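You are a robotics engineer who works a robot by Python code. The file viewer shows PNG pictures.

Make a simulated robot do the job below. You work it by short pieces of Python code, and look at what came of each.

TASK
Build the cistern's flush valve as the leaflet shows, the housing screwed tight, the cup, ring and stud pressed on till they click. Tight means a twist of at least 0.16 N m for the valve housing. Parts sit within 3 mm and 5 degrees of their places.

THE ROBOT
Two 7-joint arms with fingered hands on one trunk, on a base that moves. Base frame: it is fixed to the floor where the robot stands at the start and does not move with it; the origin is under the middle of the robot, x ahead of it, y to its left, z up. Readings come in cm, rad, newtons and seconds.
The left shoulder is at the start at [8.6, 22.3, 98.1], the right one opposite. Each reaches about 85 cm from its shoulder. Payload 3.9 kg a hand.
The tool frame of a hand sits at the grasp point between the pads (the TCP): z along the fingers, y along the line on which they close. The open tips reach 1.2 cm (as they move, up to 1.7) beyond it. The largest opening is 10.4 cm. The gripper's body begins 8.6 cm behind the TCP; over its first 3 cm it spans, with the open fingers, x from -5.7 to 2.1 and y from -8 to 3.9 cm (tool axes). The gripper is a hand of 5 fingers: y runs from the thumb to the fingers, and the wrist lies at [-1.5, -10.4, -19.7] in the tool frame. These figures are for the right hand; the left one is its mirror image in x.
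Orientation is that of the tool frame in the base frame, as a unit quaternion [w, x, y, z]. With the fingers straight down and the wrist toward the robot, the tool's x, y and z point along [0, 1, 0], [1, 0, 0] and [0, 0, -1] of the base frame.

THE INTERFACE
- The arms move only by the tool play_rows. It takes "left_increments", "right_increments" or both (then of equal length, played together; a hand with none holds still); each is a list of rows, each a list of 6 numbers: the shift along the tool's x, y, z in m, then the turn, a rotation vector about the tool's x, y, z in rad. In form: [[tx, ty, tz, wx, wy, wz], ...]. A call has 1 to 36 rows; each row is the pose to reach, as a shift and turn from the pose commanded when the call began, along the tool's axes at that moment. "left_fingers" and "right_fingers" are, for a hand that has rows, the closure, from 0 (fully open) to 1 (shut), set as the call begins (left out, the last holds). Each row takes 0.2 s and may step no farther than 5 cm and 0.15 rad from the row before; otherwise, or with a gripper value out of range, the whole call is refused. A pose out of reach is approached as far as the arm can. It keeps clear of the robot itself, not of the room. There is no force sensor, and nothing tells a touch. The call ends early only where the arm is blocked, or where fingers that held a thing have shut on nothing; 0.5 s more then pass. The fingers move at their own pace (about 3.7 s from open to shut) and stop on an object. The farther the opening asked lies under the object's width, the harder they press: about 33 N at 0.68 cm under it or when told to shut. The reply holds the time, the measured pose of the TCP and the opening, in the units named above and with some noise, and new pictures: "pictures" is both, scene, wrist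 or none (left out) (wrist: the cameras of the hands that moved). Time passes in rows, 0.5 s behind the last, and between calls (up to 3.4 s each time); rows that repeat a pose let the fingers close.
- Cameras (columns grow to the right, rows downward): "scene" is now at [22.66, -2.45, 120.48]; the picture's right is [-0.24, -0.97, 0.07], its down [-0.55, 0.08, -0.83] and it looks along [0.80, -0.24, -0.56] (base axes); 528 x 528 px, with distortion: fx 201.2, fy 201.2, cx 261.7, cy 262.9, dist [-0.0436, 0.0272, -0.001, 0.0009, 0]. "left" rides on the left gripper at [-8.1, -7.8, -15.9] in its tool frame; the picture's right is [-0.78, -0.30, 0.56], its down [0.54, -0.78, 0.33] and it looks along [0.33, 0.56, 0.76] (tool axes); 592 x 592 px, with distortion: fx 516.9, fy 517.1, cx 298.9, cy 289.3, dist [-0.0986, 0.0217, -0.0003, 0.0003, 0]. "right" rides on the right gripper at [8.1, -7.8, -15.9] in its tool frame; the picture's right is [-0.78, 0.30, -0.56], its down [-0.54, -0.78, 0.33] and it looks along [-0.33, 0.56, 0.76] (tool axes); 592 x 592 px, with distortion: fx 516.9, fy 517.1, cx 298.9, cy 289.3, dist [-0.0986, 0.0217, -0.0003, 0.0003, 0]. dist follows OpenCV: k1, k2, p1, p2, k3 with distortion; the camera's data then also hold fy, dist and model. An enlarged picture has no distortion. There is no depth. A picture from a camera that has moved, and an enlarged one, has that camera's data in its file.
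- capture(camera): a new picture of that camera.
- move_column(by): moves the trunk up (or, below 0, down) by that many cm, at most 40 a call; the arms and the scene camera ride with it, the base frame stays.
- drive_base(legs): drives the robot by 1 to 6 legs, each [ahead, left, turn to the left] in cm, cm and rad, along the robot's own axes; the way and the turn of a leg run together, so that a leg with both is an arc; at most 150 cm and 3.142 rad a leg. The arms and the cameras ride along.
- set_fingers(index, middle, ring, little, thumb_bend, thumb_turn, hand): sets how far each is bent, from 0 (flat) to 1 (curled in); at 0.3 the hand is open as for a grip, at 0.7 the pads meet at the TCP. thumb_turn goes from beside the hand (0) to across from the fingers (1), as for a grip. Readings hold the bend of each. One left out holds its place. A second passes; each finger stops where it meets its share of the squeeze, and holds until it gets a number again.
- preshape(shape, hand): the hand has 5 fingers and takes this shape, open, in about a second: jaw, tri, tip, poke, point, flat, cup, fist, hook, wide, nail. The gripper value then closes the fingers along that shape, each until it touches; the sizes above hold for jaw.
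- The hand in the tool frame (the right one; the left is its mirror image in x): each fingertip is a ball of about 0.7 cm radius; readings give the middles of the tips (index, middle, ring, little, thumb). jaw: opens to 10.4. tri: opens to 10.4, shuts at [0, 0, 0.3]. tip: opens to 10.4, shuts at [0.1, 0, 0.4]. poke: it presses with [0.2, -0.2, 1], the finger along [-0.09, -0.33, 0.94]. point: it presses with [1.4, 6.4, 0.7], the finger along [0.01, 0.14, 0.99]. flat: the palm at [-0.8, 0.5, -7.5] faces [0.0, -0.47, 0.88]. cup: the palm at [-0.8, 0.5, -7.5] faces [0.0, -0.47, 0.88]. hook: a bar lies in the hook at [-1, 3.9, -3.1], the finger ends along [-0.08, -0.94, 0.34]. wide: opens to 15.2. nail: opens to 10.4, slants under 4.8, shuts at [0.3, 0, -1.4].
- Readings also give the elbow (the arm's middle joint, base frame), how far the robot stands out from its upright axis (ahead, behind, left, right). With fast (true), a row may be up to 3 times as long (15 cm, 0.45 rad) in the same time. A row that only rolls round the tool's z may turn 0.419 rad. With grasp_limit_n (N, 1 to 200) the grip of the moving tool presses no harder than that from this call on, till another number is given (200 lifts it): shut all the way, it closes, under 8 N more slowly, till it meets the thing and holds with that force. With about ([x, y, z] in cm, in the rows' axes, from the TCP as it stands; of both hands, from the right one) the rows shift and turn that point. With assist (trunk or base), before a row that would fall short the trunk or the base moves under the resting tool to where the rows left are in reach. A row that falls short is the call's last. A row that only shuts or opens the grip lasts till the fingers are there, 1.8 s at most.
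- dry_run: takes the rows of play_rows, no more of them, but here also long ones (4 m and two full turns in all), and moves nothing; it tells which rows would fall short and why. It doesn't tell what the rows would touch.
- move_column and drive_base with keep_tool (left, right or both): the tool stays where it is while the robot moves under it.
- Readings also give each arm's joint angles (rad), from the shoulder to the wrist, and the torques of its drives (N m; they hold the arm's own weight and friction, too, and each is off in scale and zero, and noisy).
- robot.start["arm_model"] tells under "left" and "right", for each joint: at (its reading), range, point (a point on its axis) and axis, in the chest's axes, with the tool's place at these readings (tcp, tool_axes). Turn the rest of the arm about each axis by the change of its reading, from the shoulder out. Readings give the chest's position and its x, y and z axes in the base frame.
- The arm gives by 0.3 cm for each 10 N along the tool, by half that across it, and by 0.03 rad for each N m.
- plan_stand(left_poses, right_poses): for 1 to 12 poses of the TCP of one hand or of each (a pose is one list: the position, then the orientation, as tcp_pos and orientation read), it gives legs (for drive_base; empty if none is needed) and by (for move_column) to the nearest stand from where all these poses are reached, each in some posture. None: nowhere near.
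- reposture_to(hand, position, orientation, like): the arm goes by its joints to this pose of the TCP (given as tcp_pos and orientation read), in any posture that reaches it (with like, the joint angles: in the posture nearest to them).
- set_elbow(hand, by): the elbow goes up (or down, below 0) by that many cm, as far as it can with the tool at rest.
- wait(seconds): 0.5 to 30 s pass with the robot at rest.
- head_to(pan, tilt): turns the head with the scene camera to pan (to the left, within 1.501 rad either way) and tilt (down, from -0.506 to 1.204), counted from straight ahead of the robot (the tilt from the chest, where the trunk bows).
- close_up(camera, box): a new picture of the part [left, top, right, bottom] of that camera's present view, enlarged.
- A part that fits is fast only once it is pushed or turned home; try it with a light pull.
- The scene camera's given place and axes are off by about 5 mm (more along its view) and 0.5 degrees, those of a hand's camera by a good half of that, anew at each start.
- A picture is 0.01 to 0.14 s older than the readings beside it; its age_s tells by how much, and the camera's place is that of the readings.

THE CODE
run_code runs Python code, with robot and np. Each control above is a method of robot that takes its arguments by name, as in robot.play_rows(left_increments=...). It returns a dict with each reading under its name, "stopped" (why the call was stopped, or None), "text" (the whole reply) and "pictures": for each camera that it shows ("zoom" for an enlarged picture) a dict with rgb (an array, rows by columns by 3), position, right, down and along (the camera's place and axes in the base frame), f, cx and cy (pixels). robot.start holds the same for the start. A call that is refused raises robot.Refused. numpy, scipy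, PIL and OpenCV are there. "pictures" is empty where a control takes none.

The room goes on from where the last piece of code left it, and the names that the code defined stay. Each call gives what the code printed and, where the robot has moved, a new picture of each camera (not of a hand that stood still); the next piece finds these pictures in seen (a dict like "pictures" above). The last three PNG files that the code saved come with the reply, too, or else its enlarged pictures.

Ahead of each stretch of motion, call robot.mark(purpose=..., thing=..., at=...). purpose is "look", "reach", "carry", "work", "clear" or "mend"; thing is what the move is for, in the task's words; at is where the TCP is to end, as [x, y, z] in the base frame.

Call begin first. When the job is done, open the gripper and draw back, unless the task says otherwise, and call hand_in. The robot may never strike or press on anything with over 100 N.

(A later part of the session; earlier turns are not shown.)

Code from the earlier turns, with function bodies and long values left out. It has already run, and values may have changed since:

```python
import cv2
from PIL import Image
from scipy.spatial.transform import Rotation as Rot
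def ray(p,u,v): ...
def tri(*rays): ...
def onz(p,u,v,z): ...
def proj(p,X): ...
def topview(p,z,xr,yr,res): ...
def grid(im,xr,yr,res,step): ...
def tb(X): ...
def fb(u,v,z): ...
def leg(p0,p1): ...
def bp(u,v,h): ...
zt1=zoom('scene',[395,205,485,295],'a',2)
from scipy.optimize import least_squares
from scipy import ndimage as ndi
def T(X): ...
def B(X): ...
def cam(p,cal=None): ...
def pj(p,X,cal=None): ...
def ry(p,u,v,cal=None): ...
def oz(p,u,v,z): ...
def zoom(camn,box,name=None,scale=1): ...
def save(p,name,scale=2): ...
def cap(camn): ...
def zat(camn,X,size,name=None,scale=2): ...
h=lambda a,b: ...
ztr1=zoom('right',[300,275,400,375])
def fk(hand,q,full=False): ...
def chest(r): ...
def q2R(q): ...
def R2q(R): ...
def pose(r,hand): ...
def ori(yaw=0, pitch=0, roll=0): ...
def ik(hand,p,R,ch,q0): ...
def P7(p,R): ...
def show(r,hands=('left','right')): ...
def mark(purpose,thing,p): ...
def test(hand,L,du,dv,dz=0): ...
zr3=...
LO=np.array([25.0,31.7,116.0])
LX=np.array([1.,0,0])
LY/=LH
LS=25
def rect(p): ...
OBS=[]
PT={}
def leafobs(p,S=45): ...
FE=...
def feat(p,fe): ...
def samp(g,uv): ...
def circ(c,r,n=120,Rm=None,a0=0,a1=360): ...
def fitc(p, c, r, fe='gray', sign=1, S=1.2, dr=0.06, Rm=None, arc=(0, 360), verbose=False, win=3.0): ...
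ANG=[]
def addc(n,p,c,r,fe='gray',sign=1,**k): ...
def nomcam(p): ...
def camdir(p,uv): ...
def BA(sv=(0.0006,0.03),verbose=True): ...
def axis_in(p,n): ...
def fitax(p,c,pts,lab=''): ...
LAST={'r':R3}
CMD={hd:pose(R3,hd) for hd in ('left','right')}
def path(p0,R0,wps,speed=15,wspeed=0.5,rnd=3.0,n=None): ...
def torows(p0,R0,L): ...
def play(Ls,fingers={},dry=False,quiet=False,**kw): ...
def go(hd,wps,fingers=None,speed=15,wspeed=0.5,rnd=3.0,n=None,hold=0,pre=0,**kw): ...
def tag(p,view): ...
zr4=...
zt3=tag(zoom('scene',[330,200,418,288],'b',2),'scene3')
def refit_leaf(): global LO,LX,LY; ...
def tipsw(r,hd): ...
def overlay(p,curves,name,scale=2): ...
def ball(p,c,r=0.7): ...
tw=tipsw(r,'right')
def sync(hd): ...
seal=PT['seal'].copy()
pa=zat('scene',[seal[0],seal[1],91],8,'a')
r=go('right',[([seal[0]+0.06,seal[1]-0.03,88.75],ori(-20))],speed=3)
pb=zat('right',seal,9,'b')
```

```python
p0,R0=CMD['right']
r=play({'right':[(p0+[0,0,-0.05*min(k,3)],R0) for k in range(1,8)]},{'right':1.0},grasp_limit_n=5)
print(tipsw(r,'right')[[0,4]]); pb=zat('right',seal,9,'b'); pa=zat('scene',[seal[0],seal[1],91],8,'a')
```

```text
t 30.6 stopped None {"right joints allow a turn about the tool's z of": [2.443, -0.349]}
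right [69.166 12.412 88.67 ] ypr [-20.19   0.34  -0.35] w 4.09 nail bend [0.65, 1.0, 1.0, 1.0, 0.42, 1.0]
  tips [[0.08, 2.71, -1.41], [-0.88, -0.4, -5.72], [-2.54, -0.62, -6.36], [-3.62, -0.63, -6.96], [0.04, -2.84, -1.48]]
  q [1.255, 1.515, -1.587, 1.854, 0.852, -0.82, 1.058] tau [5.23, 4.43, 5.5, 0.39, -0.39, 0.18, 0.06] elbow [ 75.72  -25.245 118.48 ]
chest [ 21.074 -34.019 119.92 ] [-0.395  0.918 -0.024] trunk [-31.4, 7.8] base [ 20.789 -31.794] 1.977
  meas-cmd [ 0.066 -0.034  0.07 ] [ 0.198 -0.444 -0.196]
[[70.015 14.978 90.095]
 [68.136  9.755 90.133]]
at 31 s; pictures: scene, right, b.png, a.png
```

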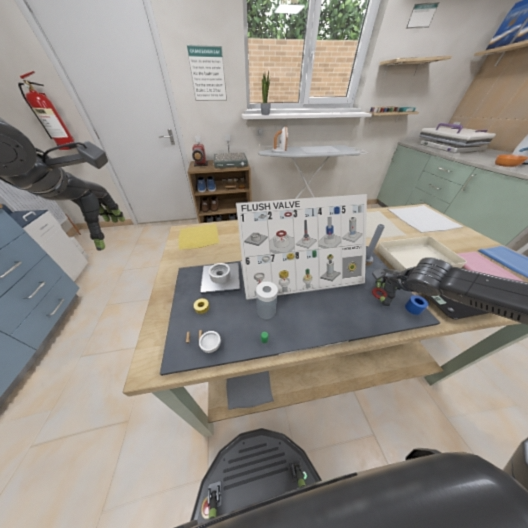

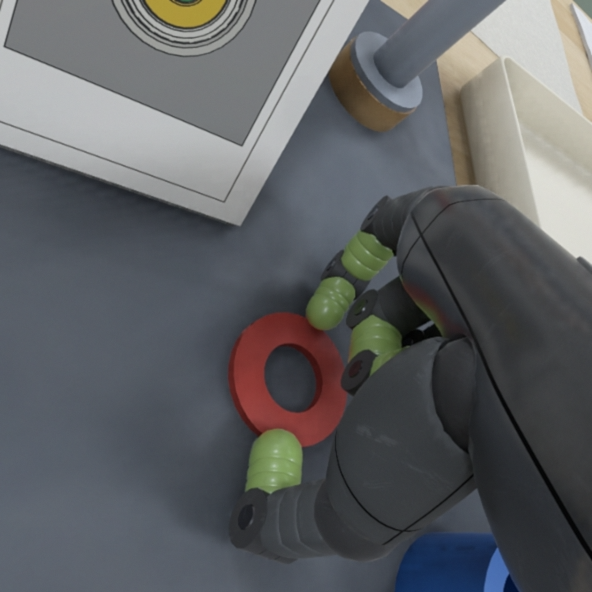

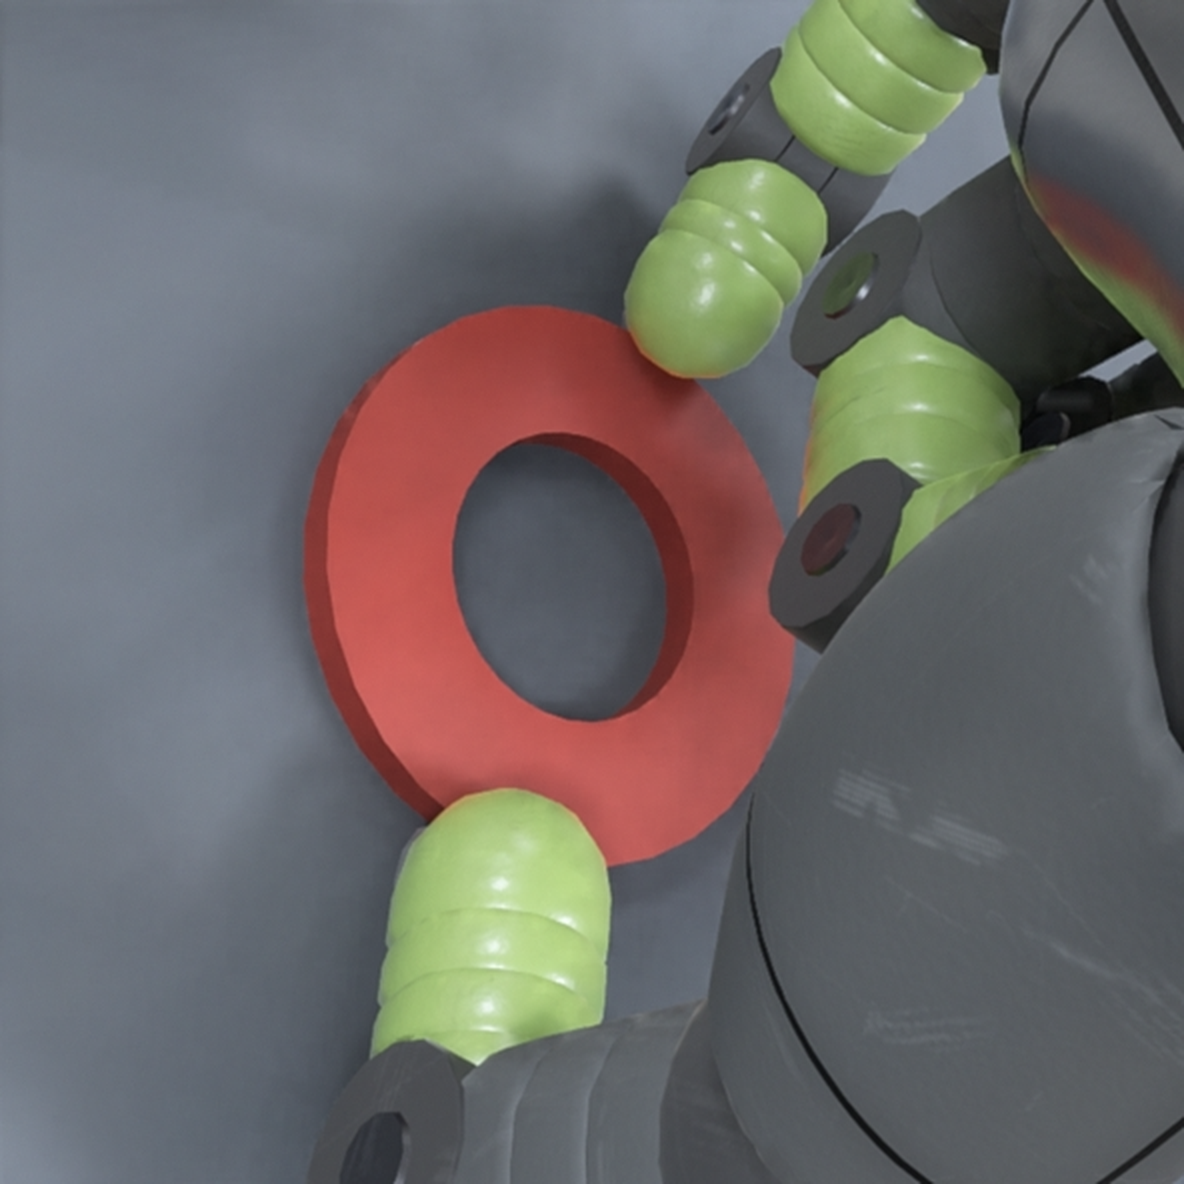

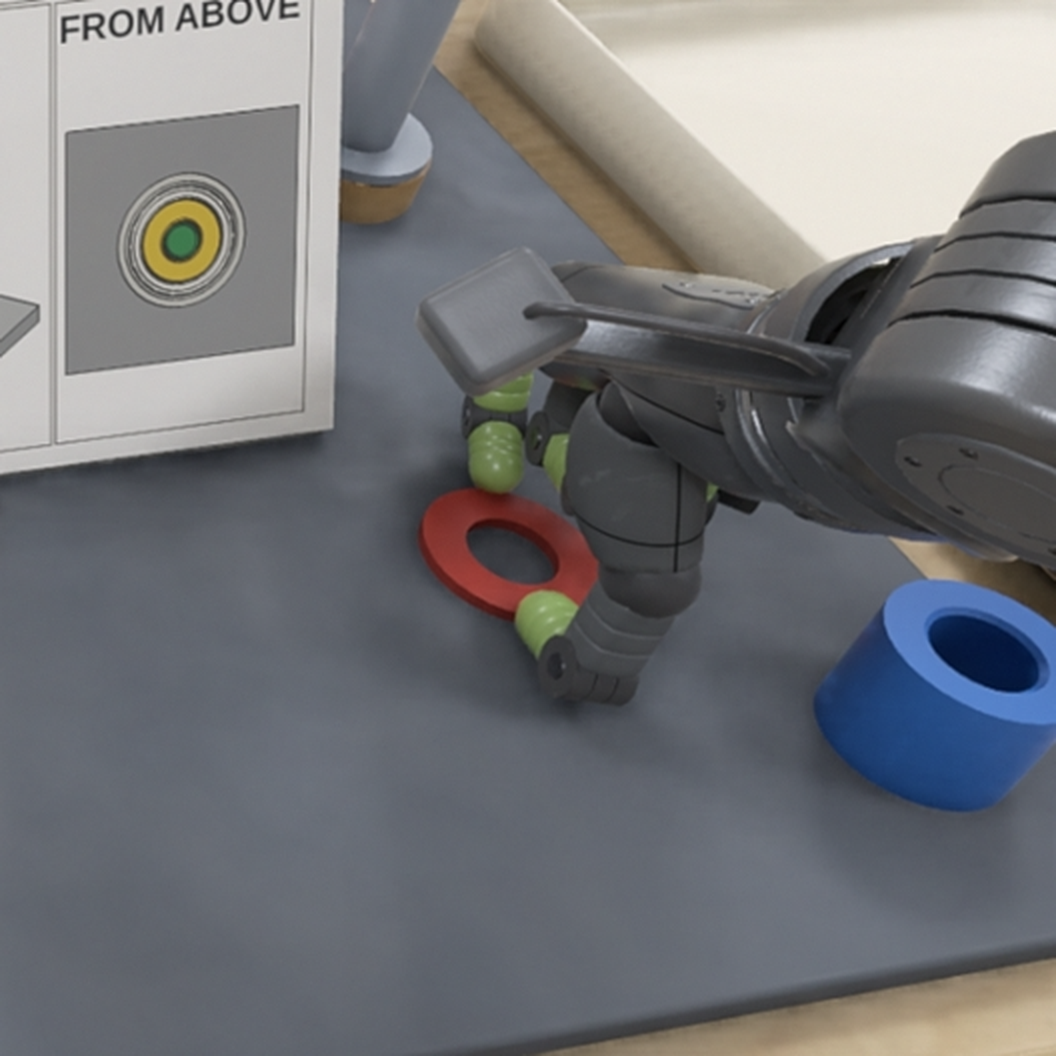

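```python
base=PT['base'].copy()
mark('carry','red seal into the valve base',base)
p0,R0=CMD['right']
r=play({'right':[(p0+[0,0,z],R0) for z in (0.4,1.2,2.0,2.8,3.6,4.4)]})
pb=zat('right',seal+[0,0,4.4],9,'b'); pa=zat('scene',[seal[0],seal[1],95],8,'a')
```

```text
t 32.3 stopped None {"right joints allow a turn about the tool's z of": [2.443, -3.316]}
right [69.34  12.417 92.93 ] ypr [-20.08   0.11  -0.35] w 4.01 nail bend [0.64, 1.0, 1.0, 1.0, 0.43, 1.0]
  tips [[0.1, 2.75, -1.31], [-0.88, -0.4, -5.72], [-2.54, -0.62, -6.36], [-3.62, -0.63, -6.96], [0.12, -2.79, -1.5]]
  q [1.309, 1.557, -1.511, 1.897, 0.958, -0.92, 0.96] tau [6.92, 4.18, 7.6, 0.84, -0.38, 0.3, 0.07] elbow [ 75.495 -26.103 119.19 ]
chest [ 21.198 -33.896 119.77 ] [-0.395  0.918 -0.024] trunk [-31.4, 7.8] base [ 20.793 -31.785] 1.977
  meas-cmd [ 0.241 -0.028 -0.07 ] [-0.016 -0.362 -0.081]
at 32 s; pictures: scene, right, b.png, a.png
```

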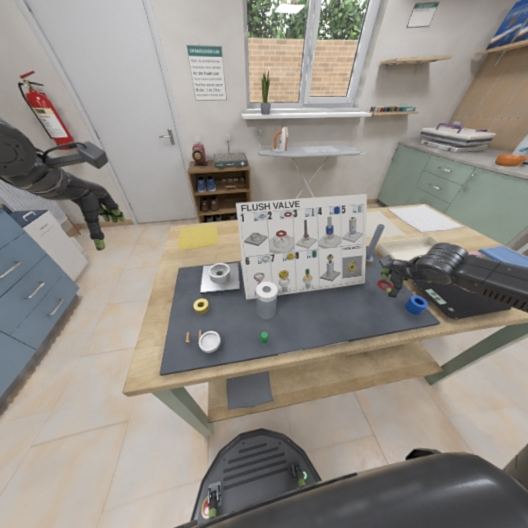

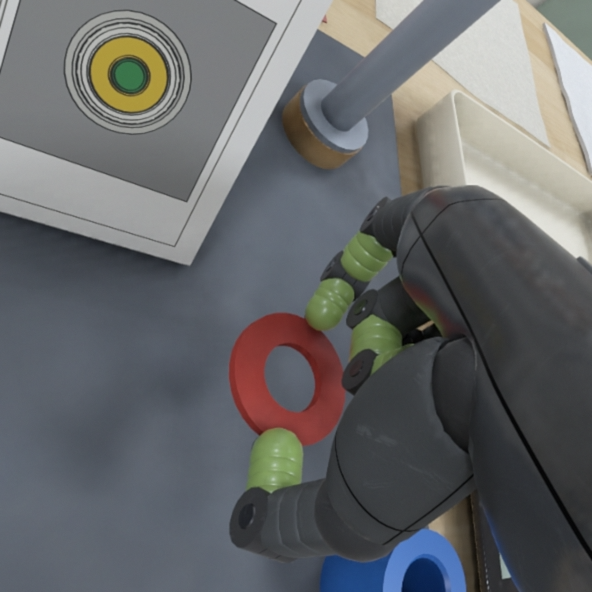

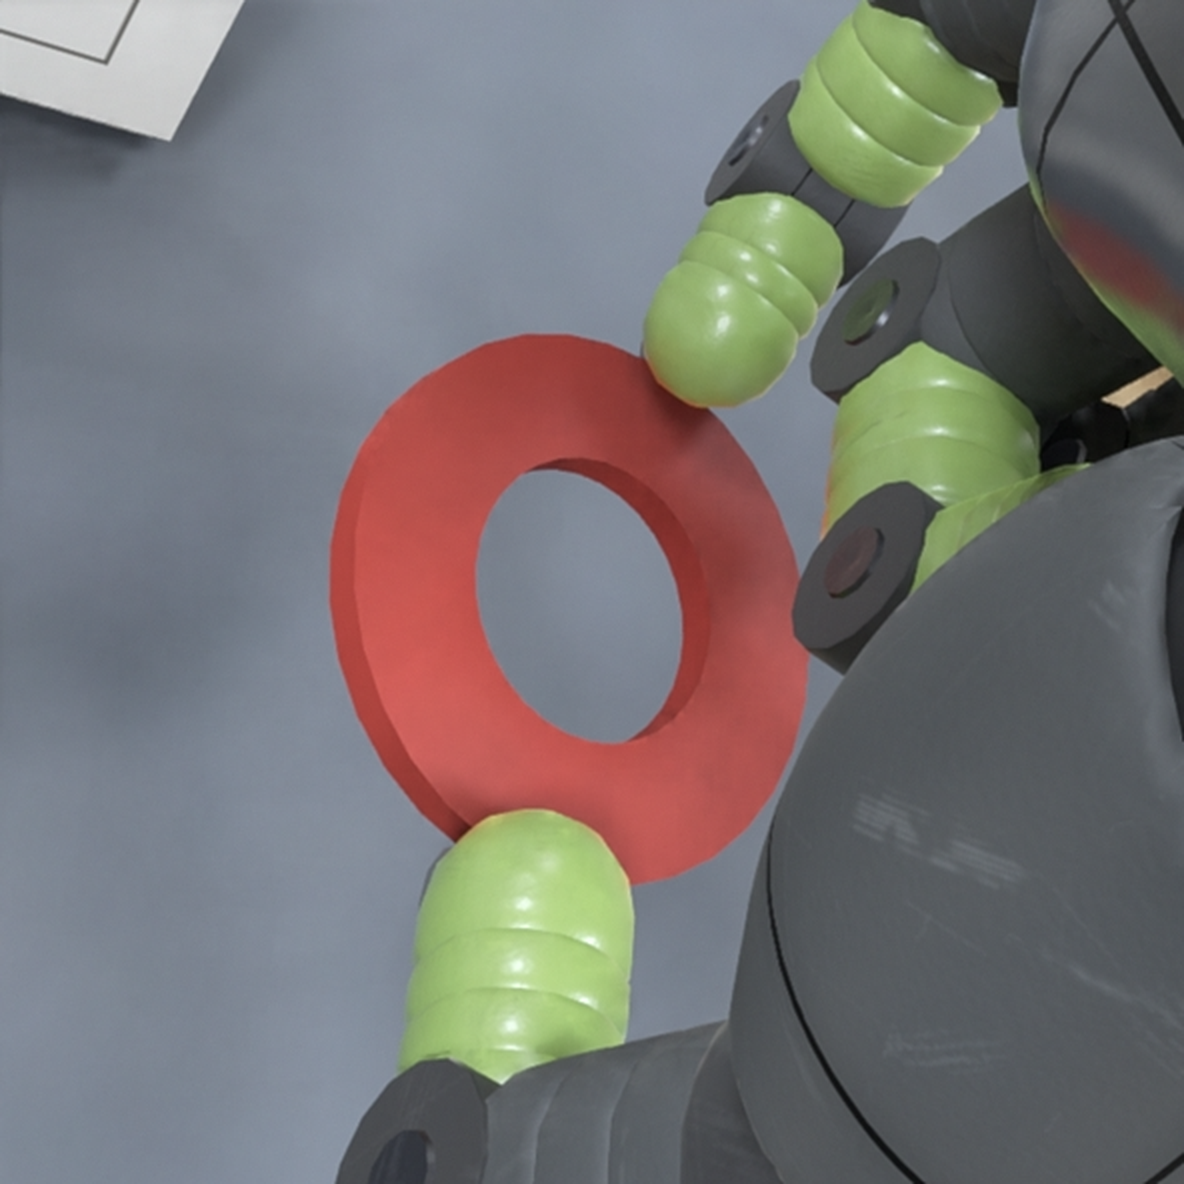

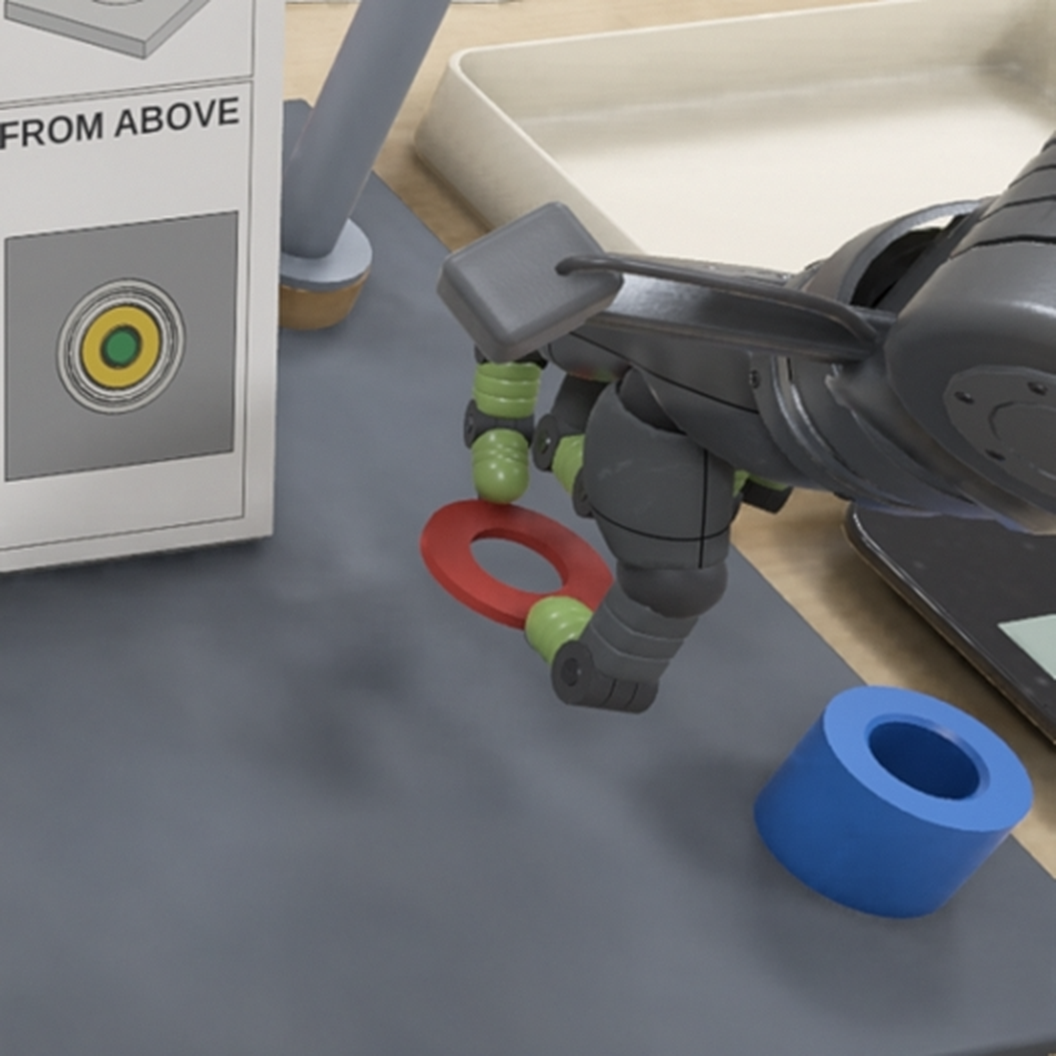

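```python
def frame(n):
    n=np.array(n,float)/np.linalg.norm(n); a=np.cross([0,1,0],n); a/=np.linalg.norm(a); return np.array([a,np.cross(n,a),n]).T
def edges(p,c,Rm,r,fe,sign,win,arc=(0,360),n=120):
    key='g_'+fe
    if key not in p: p[key]=ndi.gaussian_filter(feat(p,fe),0.8)
    g=p[key]; N=g.shape
    D=circ([0,0,0],1,n,Rm,*arc); uv=pj(p,c+r*D); t=pj(p,c+r*D+0.01*np.cross(Rm[:,2],D))-uv
    nn=np.stack([t[:,1],-t[:,0]],1); nn/=np.linalg.norm(nn,axis=1)[:,None]
    nn*=np.sign(((pj(p,c+(r+.01)*D)-uv)*nn).sum(1))[:,None]
    s=np.arange(-win,win+.01,0.1); out=[]
    for k in range(n):
        if not(3<uv[k,0]<N[1]-4 and 3<uv[k,1]<N[0]-4): continue
        q=uv[k]+s[:,None]*nn[k]; gr=(samp(g,q-nn[k])-samp(g,q+nn[k])); gr=abs(gr) if sign==0 else sign*gr; i=gr.argmax()
        if 0<i<len(s)-1 and gr[i]>3:
            w=np.clip(gr-0.7*gr[i],0,None)*(abs(s-s[i])<2); out.append(np.r_[D[k]@Rm,uv[k]+nn[k]*(w@s)/w.sum(),nn[k]])
    return np.array(out).reshape(-1,7)
def fitpose(items,c,nrm=(0,0,1),wins=(12,6,3,2,2),name=None,tiltsd=1.0,zsd=10):
    # items: (picture, dz along axis, radius, feature, sign, side) side: 'all','near','far' or (a0,a1) about the near direction
    x=np.r_[c,nrm[0]/nrm[2],nrm[1]/nrm[2]].astype(float); x0=x.copy()
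    for win in wins:
        Rm=frame([x[3],x[4],1]); Es=[]
        for p,dz,r_,fe,sg,side in items:
            d=(cam(p)[0]-x[:3])@Rm; a=np.degrees(np.arctan2(d[1],d[0]))
            arc={'all':(0,360),'near':(a-75,a+75),'far':(a+105,a+255)}[side] if isinstance(side,str) else (a+side[0],a+side[1])
            pxcm=p['f']/np.linalg.norm(d)
            Es.append(edges(p,x[:3]+dz*Rm[:,2],Rm,r_,fe,sg,max(2,win*min(1,pxcm/50)),arc,int((arc[1]-arc[0])/3)))
        def f(x):
            Rm=frame([x[3],x[4],1]); o=[]
            for (p,dz,r_,*_),E in zip(items,Es):
                if len(E): o.append(((pj(p,x[:3]+dz*Rm[:,2]+r_*E[:,:3]@Rm.T)-E[:,3:5])*E[:,5:7]).sum(1))
            return np.concatenate(o+[(x[3:]-x0[3:])/tiltsd,[(x[2]-x0[2])/zsd]])
        s=least_squares(f,x,loss='cauchy',f_scale=max(0.6,win/4)); x=s.x
    k=0; st=[]
    for E in Es: st.append('%d/%d'%((abs(s.fun[k:k+len(E)])<1).sum(),len(E))); k+=len(E)
    Rm=frame([x[3],x[4],1])
    print('fit',x[:3],'tilt deg',np.degrees(x[3:]),st)
    if name:
        ps=[]
        for it in items:
            if not any(it[0] is q for q in ps): ps.append(it[0])
        for p,nm in zip(ps,name): overlay(p,[circ(x[:3]+it[1]*Rm[:,2],it[2],60,Rm) for it in items if it[0] is p],nm)
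    return x[:3],Rm[:,2]
FE['rn']=lambda a:255*(a[...,0]-a[...,1])/(a[...,0]+a[...,1]+20)
def sealitems(ps): return [it for p in ps for it in ((p,0,2.356,'rg',1,'far'),(p,-.4,2.356,'rg',1,'near'),(p,0,1.205,'rg',-1,(-70,70)),(p,-.4,1.205,'rg',-1,(115,245)))]
c,n=fitpose(sealitems([pb,pa]),pose(r,'right')[0]+[0,0,0.9],name='ba')
def intool(hd,c,n):
    p,R=pose(LAST['r'],hd); a,b=R.T@(c-p),R.T@n; print('in tool',a,b); return a,b
ct,nt=intool('right',c,n)
SPH=[((0.8,5.5,-3),1.6),((-4.3,5,-4),1.6),((-2.8,6,0),1),((0.5,3,-8),2.2),((-4,2.5,-8.5),2),((-3.6,-1.5,-11),2.4),((0,-4,-6),2.4),((0,-6,0),1.1),((-1.5,-5.5,-14),4.2),((-1.5,-10.4,-19.7),6.3),((8.5,-8.5,-17),2.3)]
def leafd(X):
    o=np.array([24.5,32.95,116]); e2=np.array([0,-15.2,-26.2]); L2=np.linalg.norm(e2); e2=e2/L2
    d=X-o; return np.linalg.norm(d-np.clip(d[0],0,42.4)*np.array([1,0,0])-np.clip(d@e2,0,L2)*e2)
def clear(hd,L):
    m=np.array([1 if hd=='right' else -1,1,1])
    ds=[(round(leafd(p+R@(np.array(c)*m))-r_,1),k,j) for k,(p,R) in enumerate(L) for j,(c,r_) in enumerate(SPH)]
    print('leaflet clearance (cm,row,sphere)',min(ds))
def upright(R,nt):
    n=R@nt; ax=np.cross(n,[0,0,1]); s=np.linalg.norm(ax)
    return R if s<1e-9 else Rot.from_rotvec(ax/s*np.arctan2(s,n[2])).as_matrix()@R
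Rb=upright(ori(20),nt)
for y in (0,10,20,30): clear('right',[(base+[0,0,-0.5],upright(ori(y),nt))])
wps=[([61,10,104],ori(-10)),([30,10,106],ori(20)),([17.5,17,104],Rb),(base+[0,0,3.5]-Rb@ct,Rb)]
L=path(*CMD['right'],wps,speed=18,rnd=5); clear('right',L); play({'right':L},dry=True)
```

```text
fit [69.151 12.408 93.843] tilt deg [1.885 1.412] ['2/32', '0/27', '46/46', '43/43', '46/47', '34/34', '46/46', '43/43']
in tool [ 0.169 -0.072 -0.914] [-0.028  0.036 -0.999]
leaflet clearance (cm,row,sphere) (np.float64(2.2), 0, 5)
leaflet clearance (cm,row,sphere) (np.float64(2.1), 0, 5)
leaflet clearance (cm,row,sphere) (np.float64(1.9), 0, 8)
leaflet clearance (cm,row,sphere) (np.float64(0.9), 0, 8)
leaflet clearance (cm,row,sphere) (np.float64(1.6), 25, 5)
27 every row is in reach
right fingertips at the last pose, as now bent (base frame): [[72.5, 3.9, 97.7], [75.2, 2.1, 102.0], [76.6, 2.9, 102.7], [77.5, 3.7, 103.2], [76.1, -0.3, 97.7]]
at 32 s; pictures: scene, b.png, a.png
```

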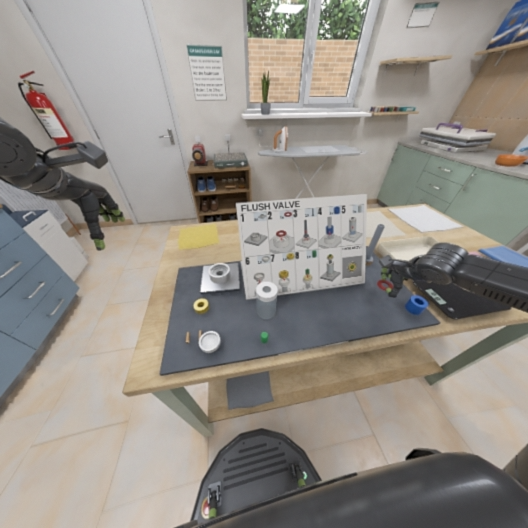

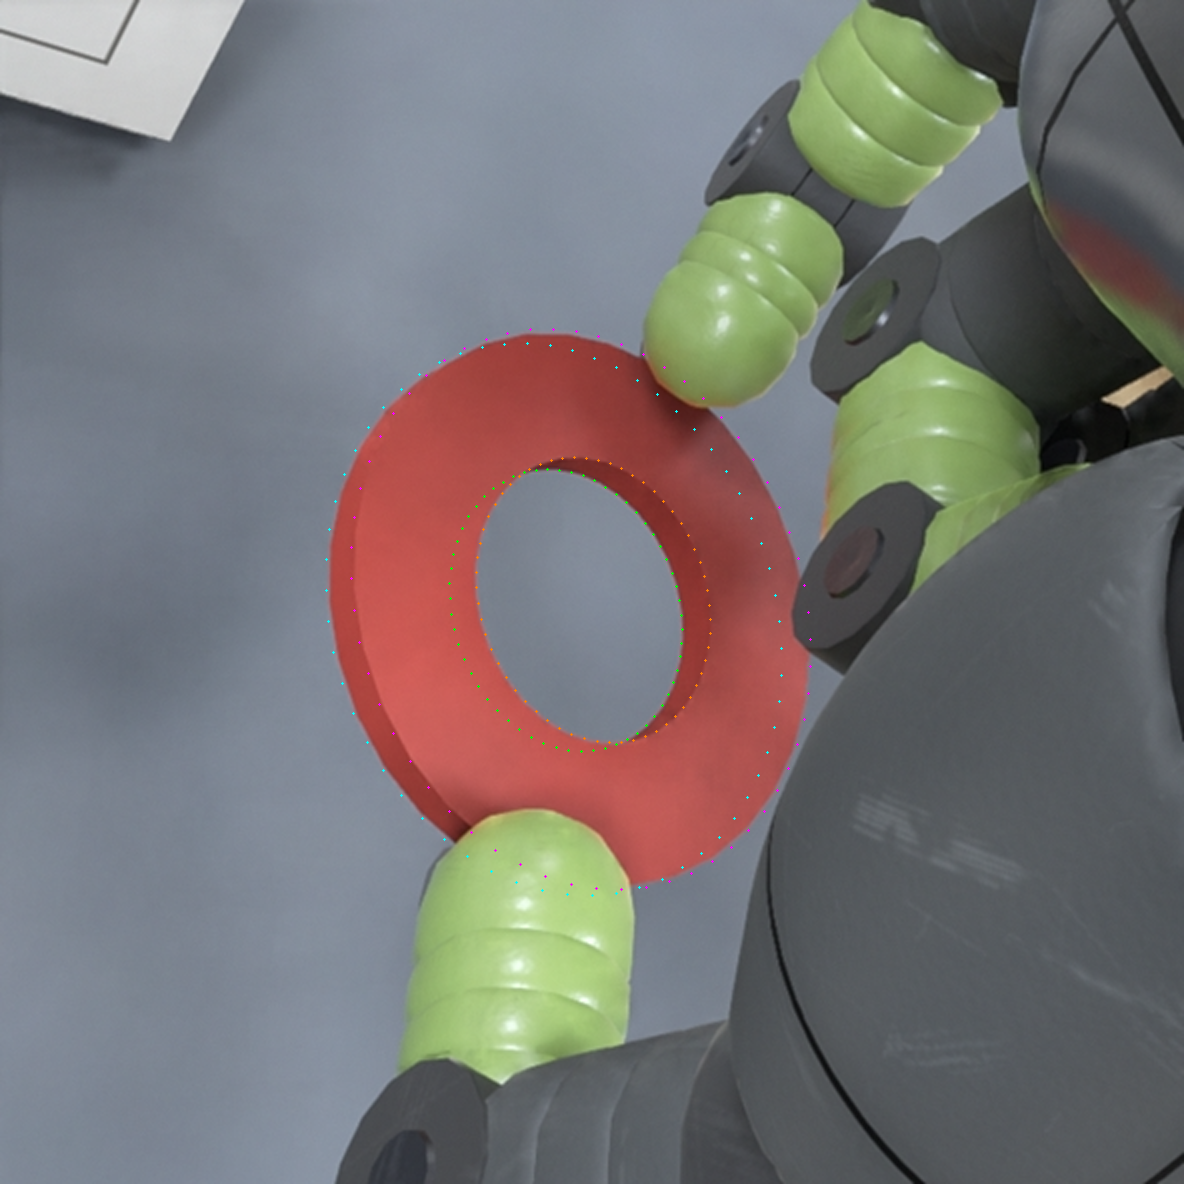

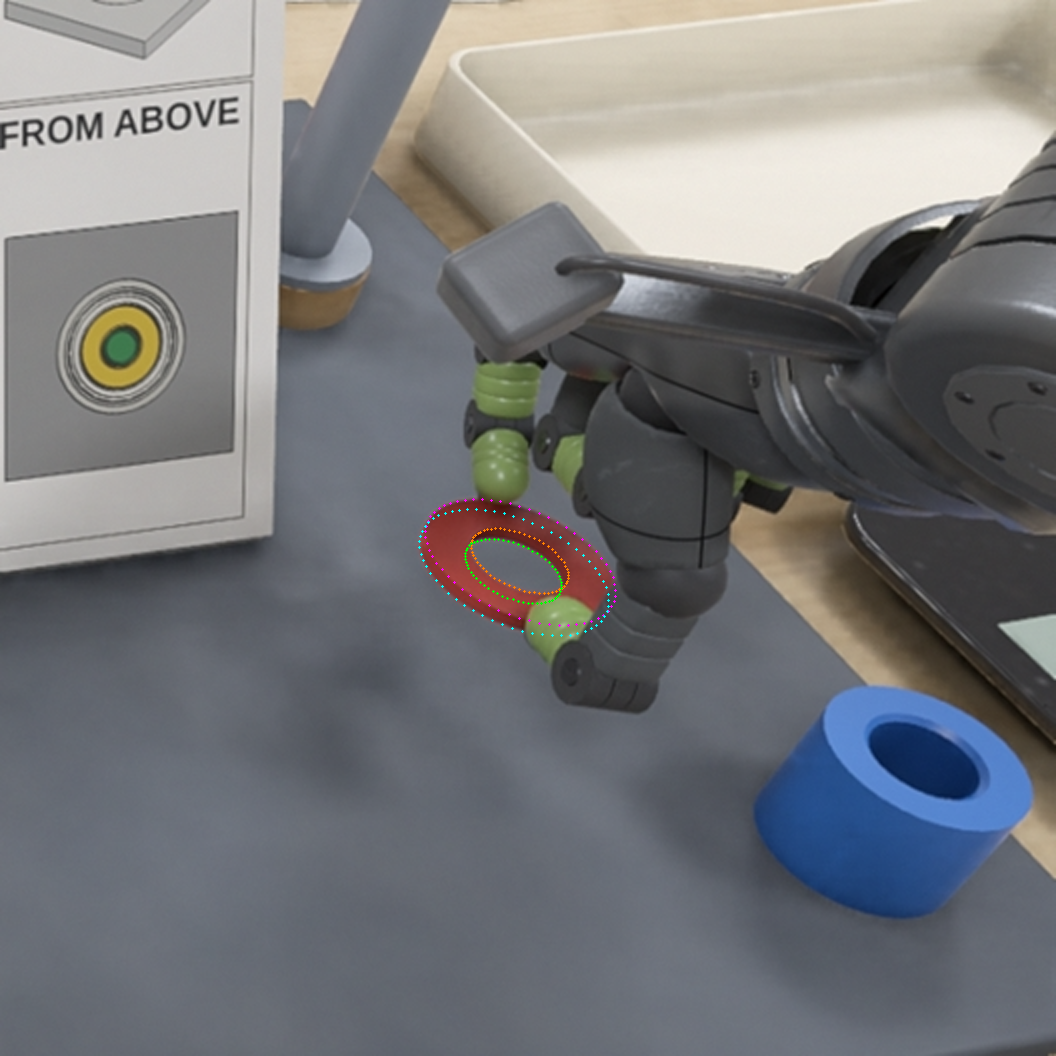

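```python
sync('right'); Rb=upright(ori(10),nt)
wps=[([61,10,104],ori(-12)),([29,10,106],ori(8)),([16.5,19,102.5],Rb)]
r=go('right',wps,speed=18,rnd=5)
pb=tag(zat('right',base,9,'b'),'right6'); addc('base',pb,base,3.595)
py=tag(zat('right',PT['ring'],6),'right6')
```

```text
t 38.0 stopped None {"right joints allow a turn about the tool's z of": [1.92, -2.618]}
right [ 16.532  19.172 102.73 ] ypr [ 9.91  2.13 -1.32] w 4.01 nail bend [0.64, 1.0, 1.0, 1.0, 0.43, 1.0]
  tips [[0.1, 2.75, -1.31], [-0.88, -0.4, -5.72], [-2.54, -0.62, -6.36], [-3.62, -0.63, -6.96], [0.12, -2.79, -1.5]]
  q [1.609, 0.278, -1.518, 1.709, 0.929, -1.45, 1.3] tau [14.63, 0.22, 7.54, 0.36, -0.62, 0.2, 0.04] elbow [ 49.839   2.813 120.54 ]
chest [ 20.999 -33.989 119.94 ] [-0.395  0.918 -0.025] trunk [-31.4, 7.8] base [ 20.793 -31.785] 1.977
  meas-cmd [0.032 0.172 0.23 ] [-0.009  0.315 -0.108]
base right6 [16.604 28.629 93.825] r 3.589 n 111 med 0.23
at 38 s; pictures: scene, right, b.png
```

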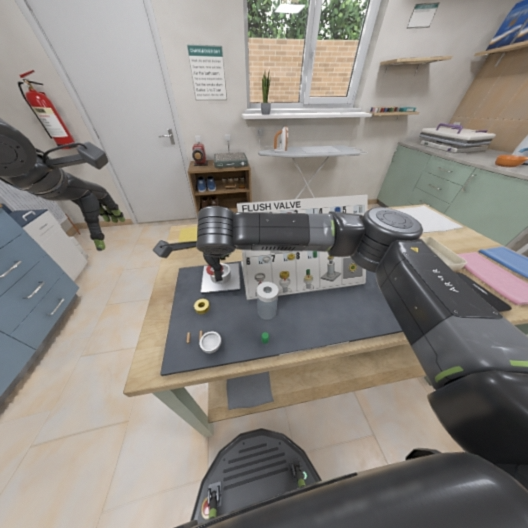

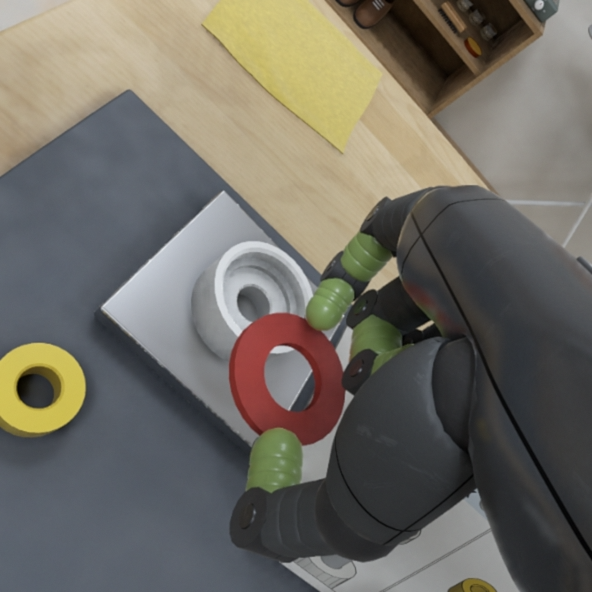

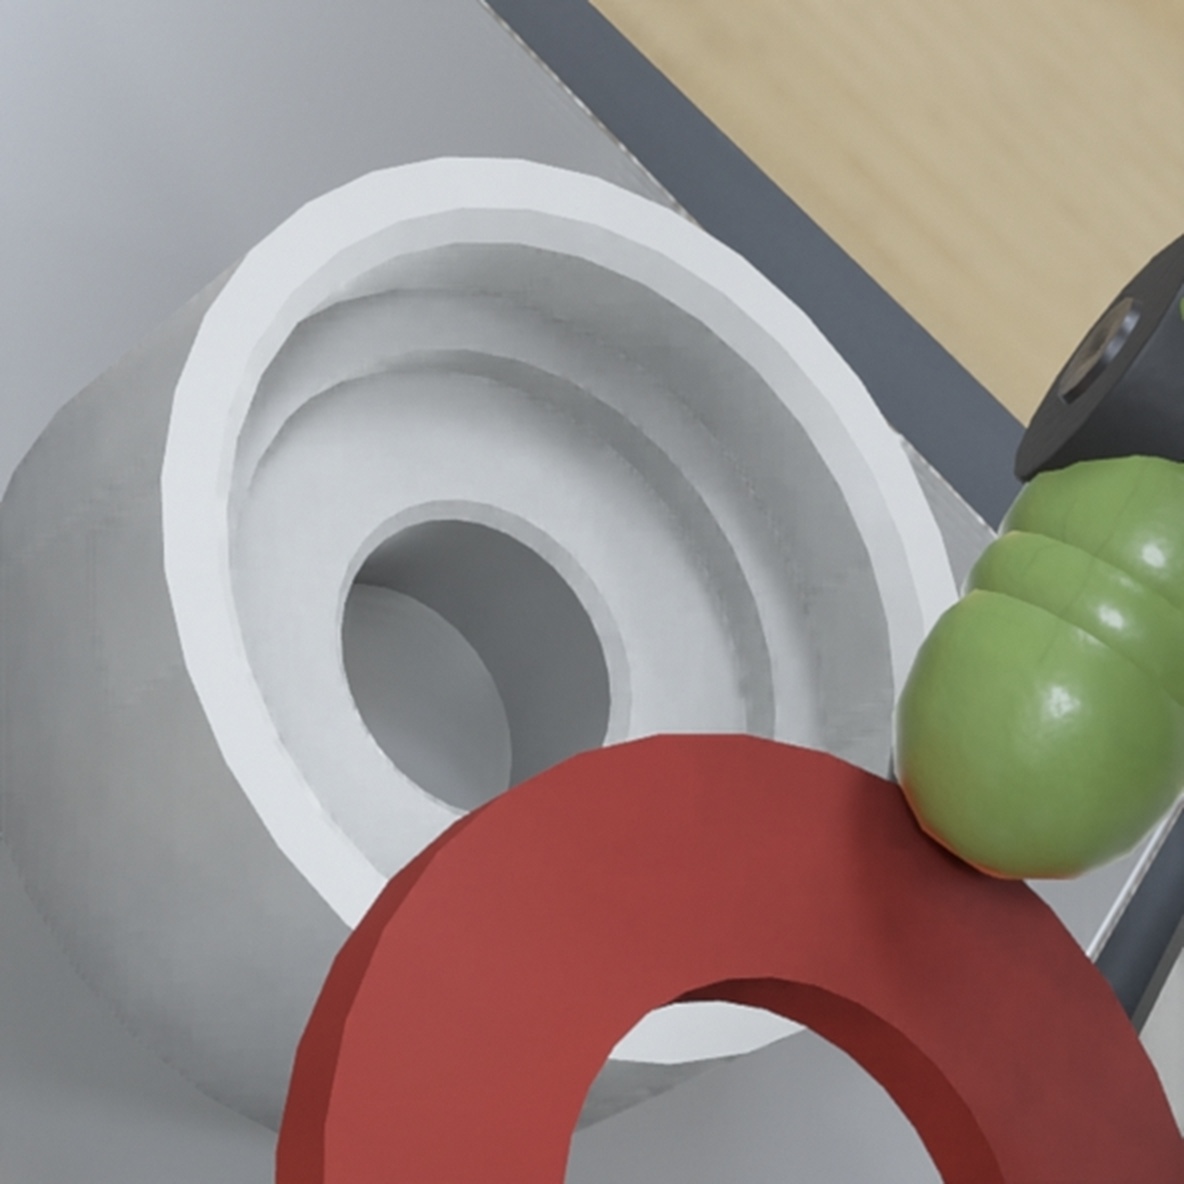

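```python
addc('ring',py,PT['ring'],2.205,'red',S=0.3); BA(verbose=False)
base=PT['base'].copy(); sync('right')
tgt=base+[0,0,0.65]-Rb@ct
r=go('right',[(tgt+[0,-1,3.5],Rb),(tgt+[0,0,1.2],Rb),(tgt,Rb)],speed=7,rnd=1)
pb=tag(zat('right',base,8.5,'b'),'right7'); pa=tag(zat('scene',base,8,'a'),'scene7')
def sealitems(ps): return [it for p in ps for it in ((p,0,2.335,'rg',1,'far'),(p,-.4,2.335,'rg',1,'near'),(p,0,1.2,'rg',-1,(-70,70)),(p,-.4,1.2,'rg',-1,(115,245)))]
p,R=pose(r,'right')
c,n=fitpose(sealitems([pb,pa]),p+R@ct,R@nt); intool('right',c,n)
i=fitc(pb,base,3.595,S=0.3,verbose=True); i=fitc(pa,base,3.595,S=0.3,verbose=True)
```

```text
ring right6 [10.399 17.103 90.94 ] r 2.195 n 129 med 0.23
scene [-0.144 -0.152 -0.008] [-0.182  0.143 -0.246] sd [0.05  0.064 0.054] [0.11  0.109 0.114]
left [ 0.11  -0.081 -0.134] [-0.08  -0.174 -0.019] sd [0.22  0.235 0.135] [0.176 0.184 0.165]
right [ 0.2    0.175 -0.385] [0.221 0.134 0.633] sd [0.071 0.072 0.065] [0.127 0.103 0.132]
stands [-0.08   0.055 -0.001  0.056 -0.014  0.   ] rms 0.24362893918915546
base [16.608 28.713 93.782] sd [0.132 0.112 0.149] r 3.595 [0.4 0.2 0.7 0.4 0.3 0.4]
ring [10.401 17.167 90.902] sd [0.123 0.103 0.149] r 2.202 [0.8 0.3 0.1 0.5 1.1 1.  0.4]
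cup [13.4    4.198 91.913] sd [0.112 0.094 0.147] r 2.704 [0.3 0.1 0.1 0.2 0.4]
stud [27.801  3.319 92.012] sd [0.113 0.098 0.158] r 0.860 [0.1 0.5 0.3]
hous [30.075 12.506 99.491] sd [0.121 0.1   0.147] r 2.928 [0.3 0.6 0.4 0.2]
seal [69.065 12.526 89.548] sd [0.12  0.107 0.149] r 2.357 [0.7 0.2 0.6 0.8 0.6 0.6 0.1]
float [76.022  5.258 92.923] sd [0.127 0.104 0.15 ] r 2.287 [0.3 0.5 0.4 0.4]
flange [73.475 28.713 91.184] sd [0.137 0.134 0.159] r 2.287 [0.4 0.4 0.8 0.3]
tubetop [ 73.6    28.876 105.69 ] sd [0.173 0.159 0.154] r 0.788 [0.5 0.4]
t 41.2 stopped None {"right joints allow a turn about the tool's z of": [1.222, -1.396]}
right [16.769 28.921 93.5  ] ypr [10.17  1.86 -1.84] w 4.02 nail bend [0.65, 1.0, 1.0, 1.0, 0.42, 1.0]
  tips [[0.2, 2.76, -1.41], [-0.88, -0.4, -5.72], [-2.53, -0.5, -6.43], [-3.62, -0.63, -6.96], [0.06, -2.93, -1.43]]
  q [1.461, 0.169, -1.583, 1.255, 0.845, -1.15, 1.087] tau [17.13, -0.68, 6.4, 0.51, -0.46, 0.23, 0.01] elbow [ 46.06    2.709 115.41 ]
chest [ 20.996 -33.945 119.89 ] [-0.395  0.918 -0.025] trunk [-31.4, 7.8] base [ 20.793 -31.785] 1.977
  meas-cmd [-0.012  0.07  -0.027] [-0.184 -0.248  0.131]
fit [16.649 28.796 94.298] tilt deg [-1.574 -2.535] ['33/40', '38/39', '40/46', '42/43', '15/15', '10/23', '19/23', '9/9']
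in tool [ 0.115 -0.075 -0.805] [ 0.003 -0.006 -1.   ]
right7 [16.593 28.661 93.782] r 3.591 n 82 med 0.26
scene7 [16.653 28.71  93.782] r 3.602 n 80 med 0.21
at 41 s; pictures: scene, right, b.png, a.png
```

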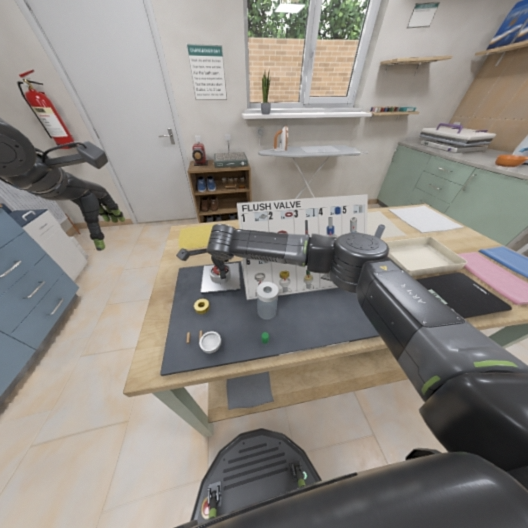

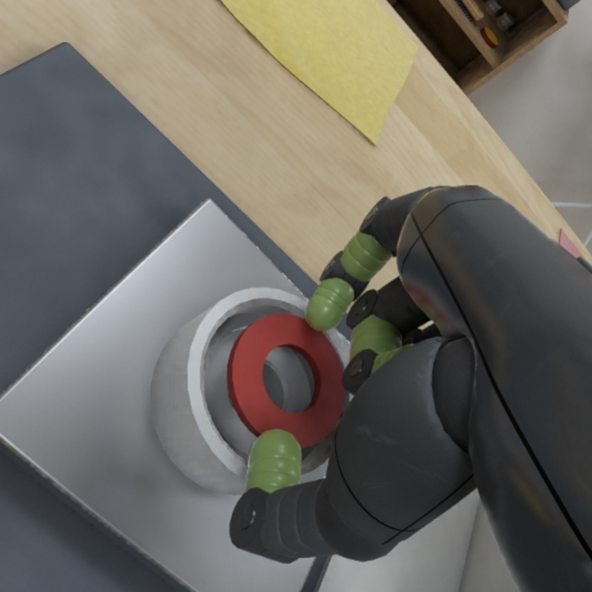

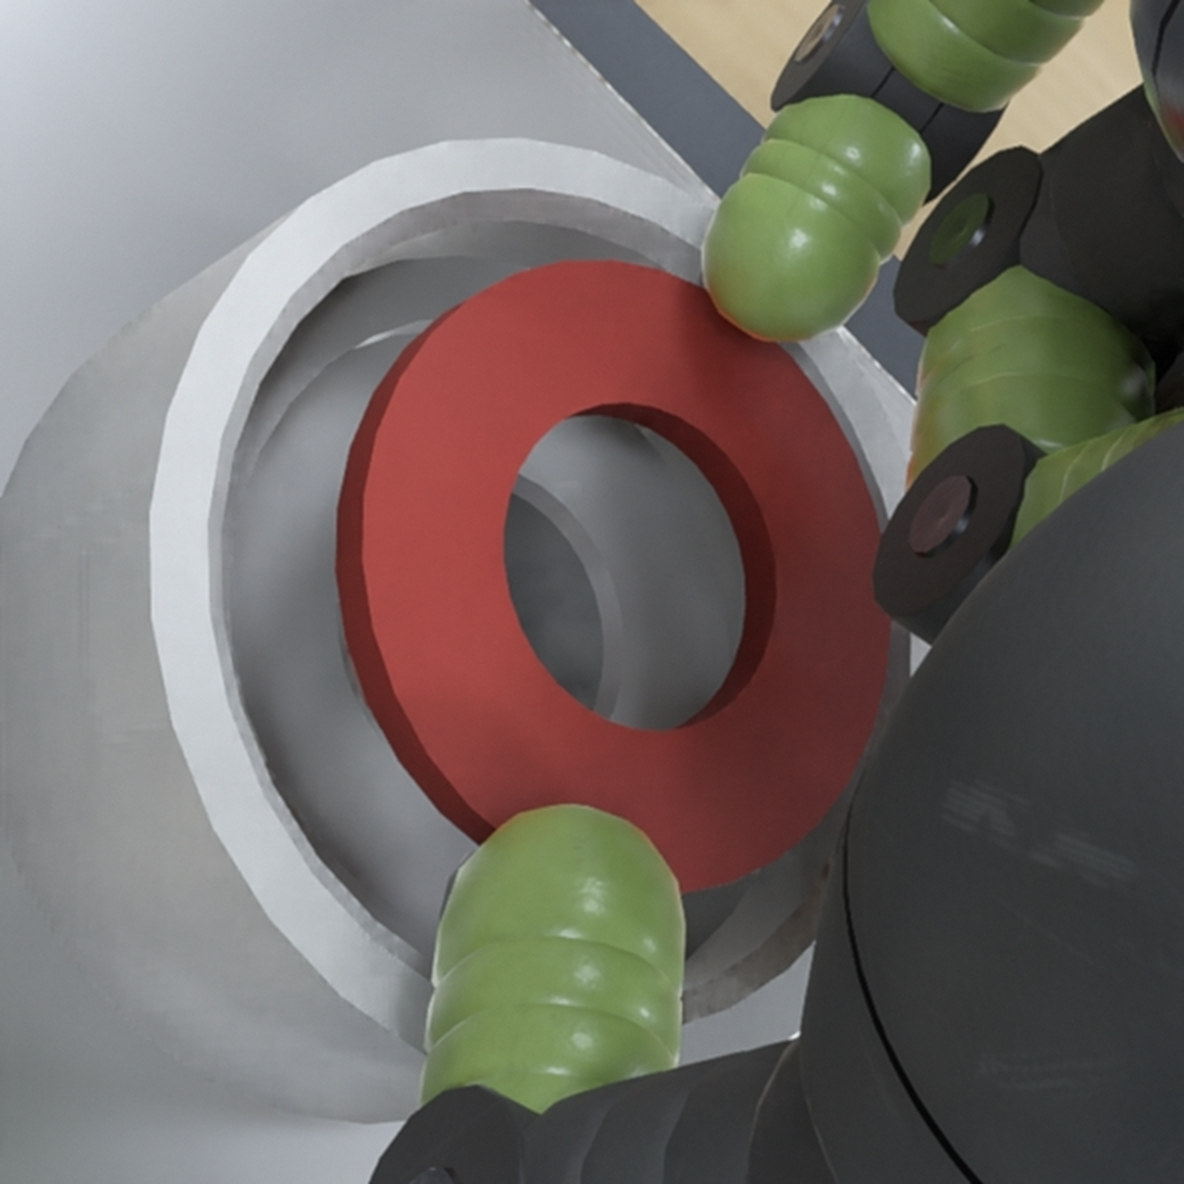

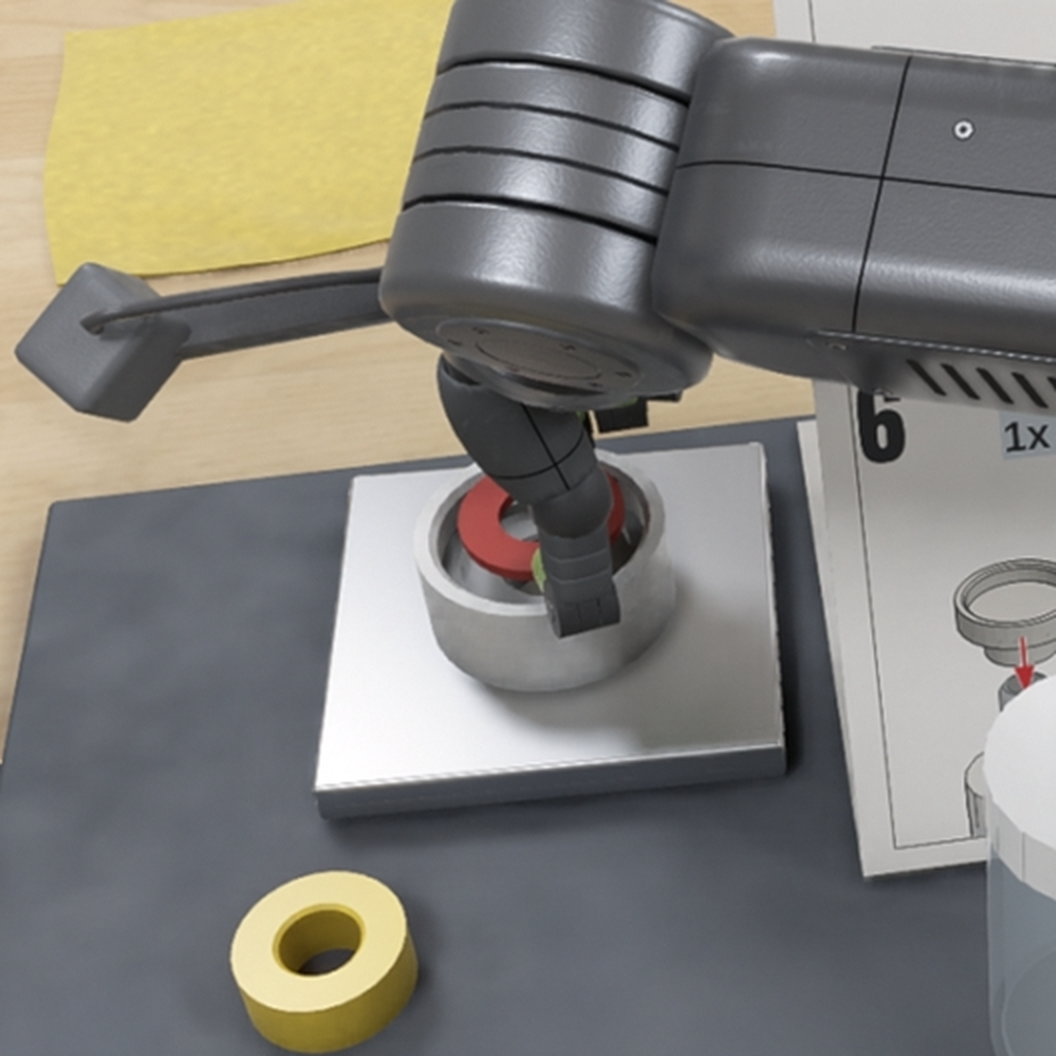

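```python
addc('base',pb,base,3.595,S=0.3)
p0,R0=CMD['right']
R1_=Rot.from_rotvec(np.radians([-1.2,0.9,0])).as_matrix()@R0
r=go('right',[(p0+[-0.04,-0.12,-0.12],R1_)],n=2)
mark('clear','red seal',p0)
r=play({'right':[CMD['right']]*2},{'right':0.52})
pb=tag(zat('right',base,8.5,'b'),'right8')
```

```text
base right7 [16.593 28.661 93.782] r 3.591 n 82 med 0.26
t 41.9 stopped None {"right joints allow a turn about the tool's z of": [1.222, -1.396]}
right [16.771 28.791 93.35 ] ypr [10.    1.04 -0.53] w 4.02 nail bend [0.65, 1.0, 1.0, 1.0, 0.42, 1.0]
  tips [[0.2, 2.76, -1.41], [-0.88, -0.4, -5.72], [-2.53, -0.5, -6.43], [-3.62, -0.63, -6.96], [0.06, -2.93, -1.43]]
  q [1.454, 0.176, -1.573, 1.253, 0.866, -1.143, 1.079] tau [16.62, -0.19, 7.04, 1.27, -0.55, 0.4, 0.09] elbow [ 46.234   2.714 115.2  ]
chest [ 20.973 -33.946 119.89 ] [-0.395  0.918 -0.025] trunk [-31.4, 7.8] base [ 20.793 -31.785] 1.977
  meas-cmd [ 0.029  0.06  -0.057] [-0.017 -0.001  0.002]
t 43.3 stopped None {"right joints allow a turn about the tool's z of": [1.222, -1.396]}
right [16.808 28.776 93.54 ] ypr [10.    0.9  -0.61] w 4.97 nail bend [0.59, 0.97, 0.99, 1.0, 0.38, 1.0]
  tips [[0.08, 3.17, -1.32], [-0.83, -0.34, -5.22], [-2.45, -0.62, -6.05], [-3.75, -0.63, -6.62], [0.01, -3.38, -1.28]]
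  q [1.456, 0.175, -1.571, 1.25, 0.869, -1.145, 1.073] tau [15.6, -1.08, 5.88, 1.03, -0.24, 0.17, 0.01] elbow [ 46.234   2.714 115.2  ]
chest [ 20.983 -33.95  119.89 ] [-0.395  0.918 -0.025] trunk [-31.4, 7.8] base [ 20.793 -31.785] 1.977
  meas-cmd [0.067 0.045 0.133] [-0.143 -0.103  0.   ]
at 43 s; pictures: scene, right, b.png
```

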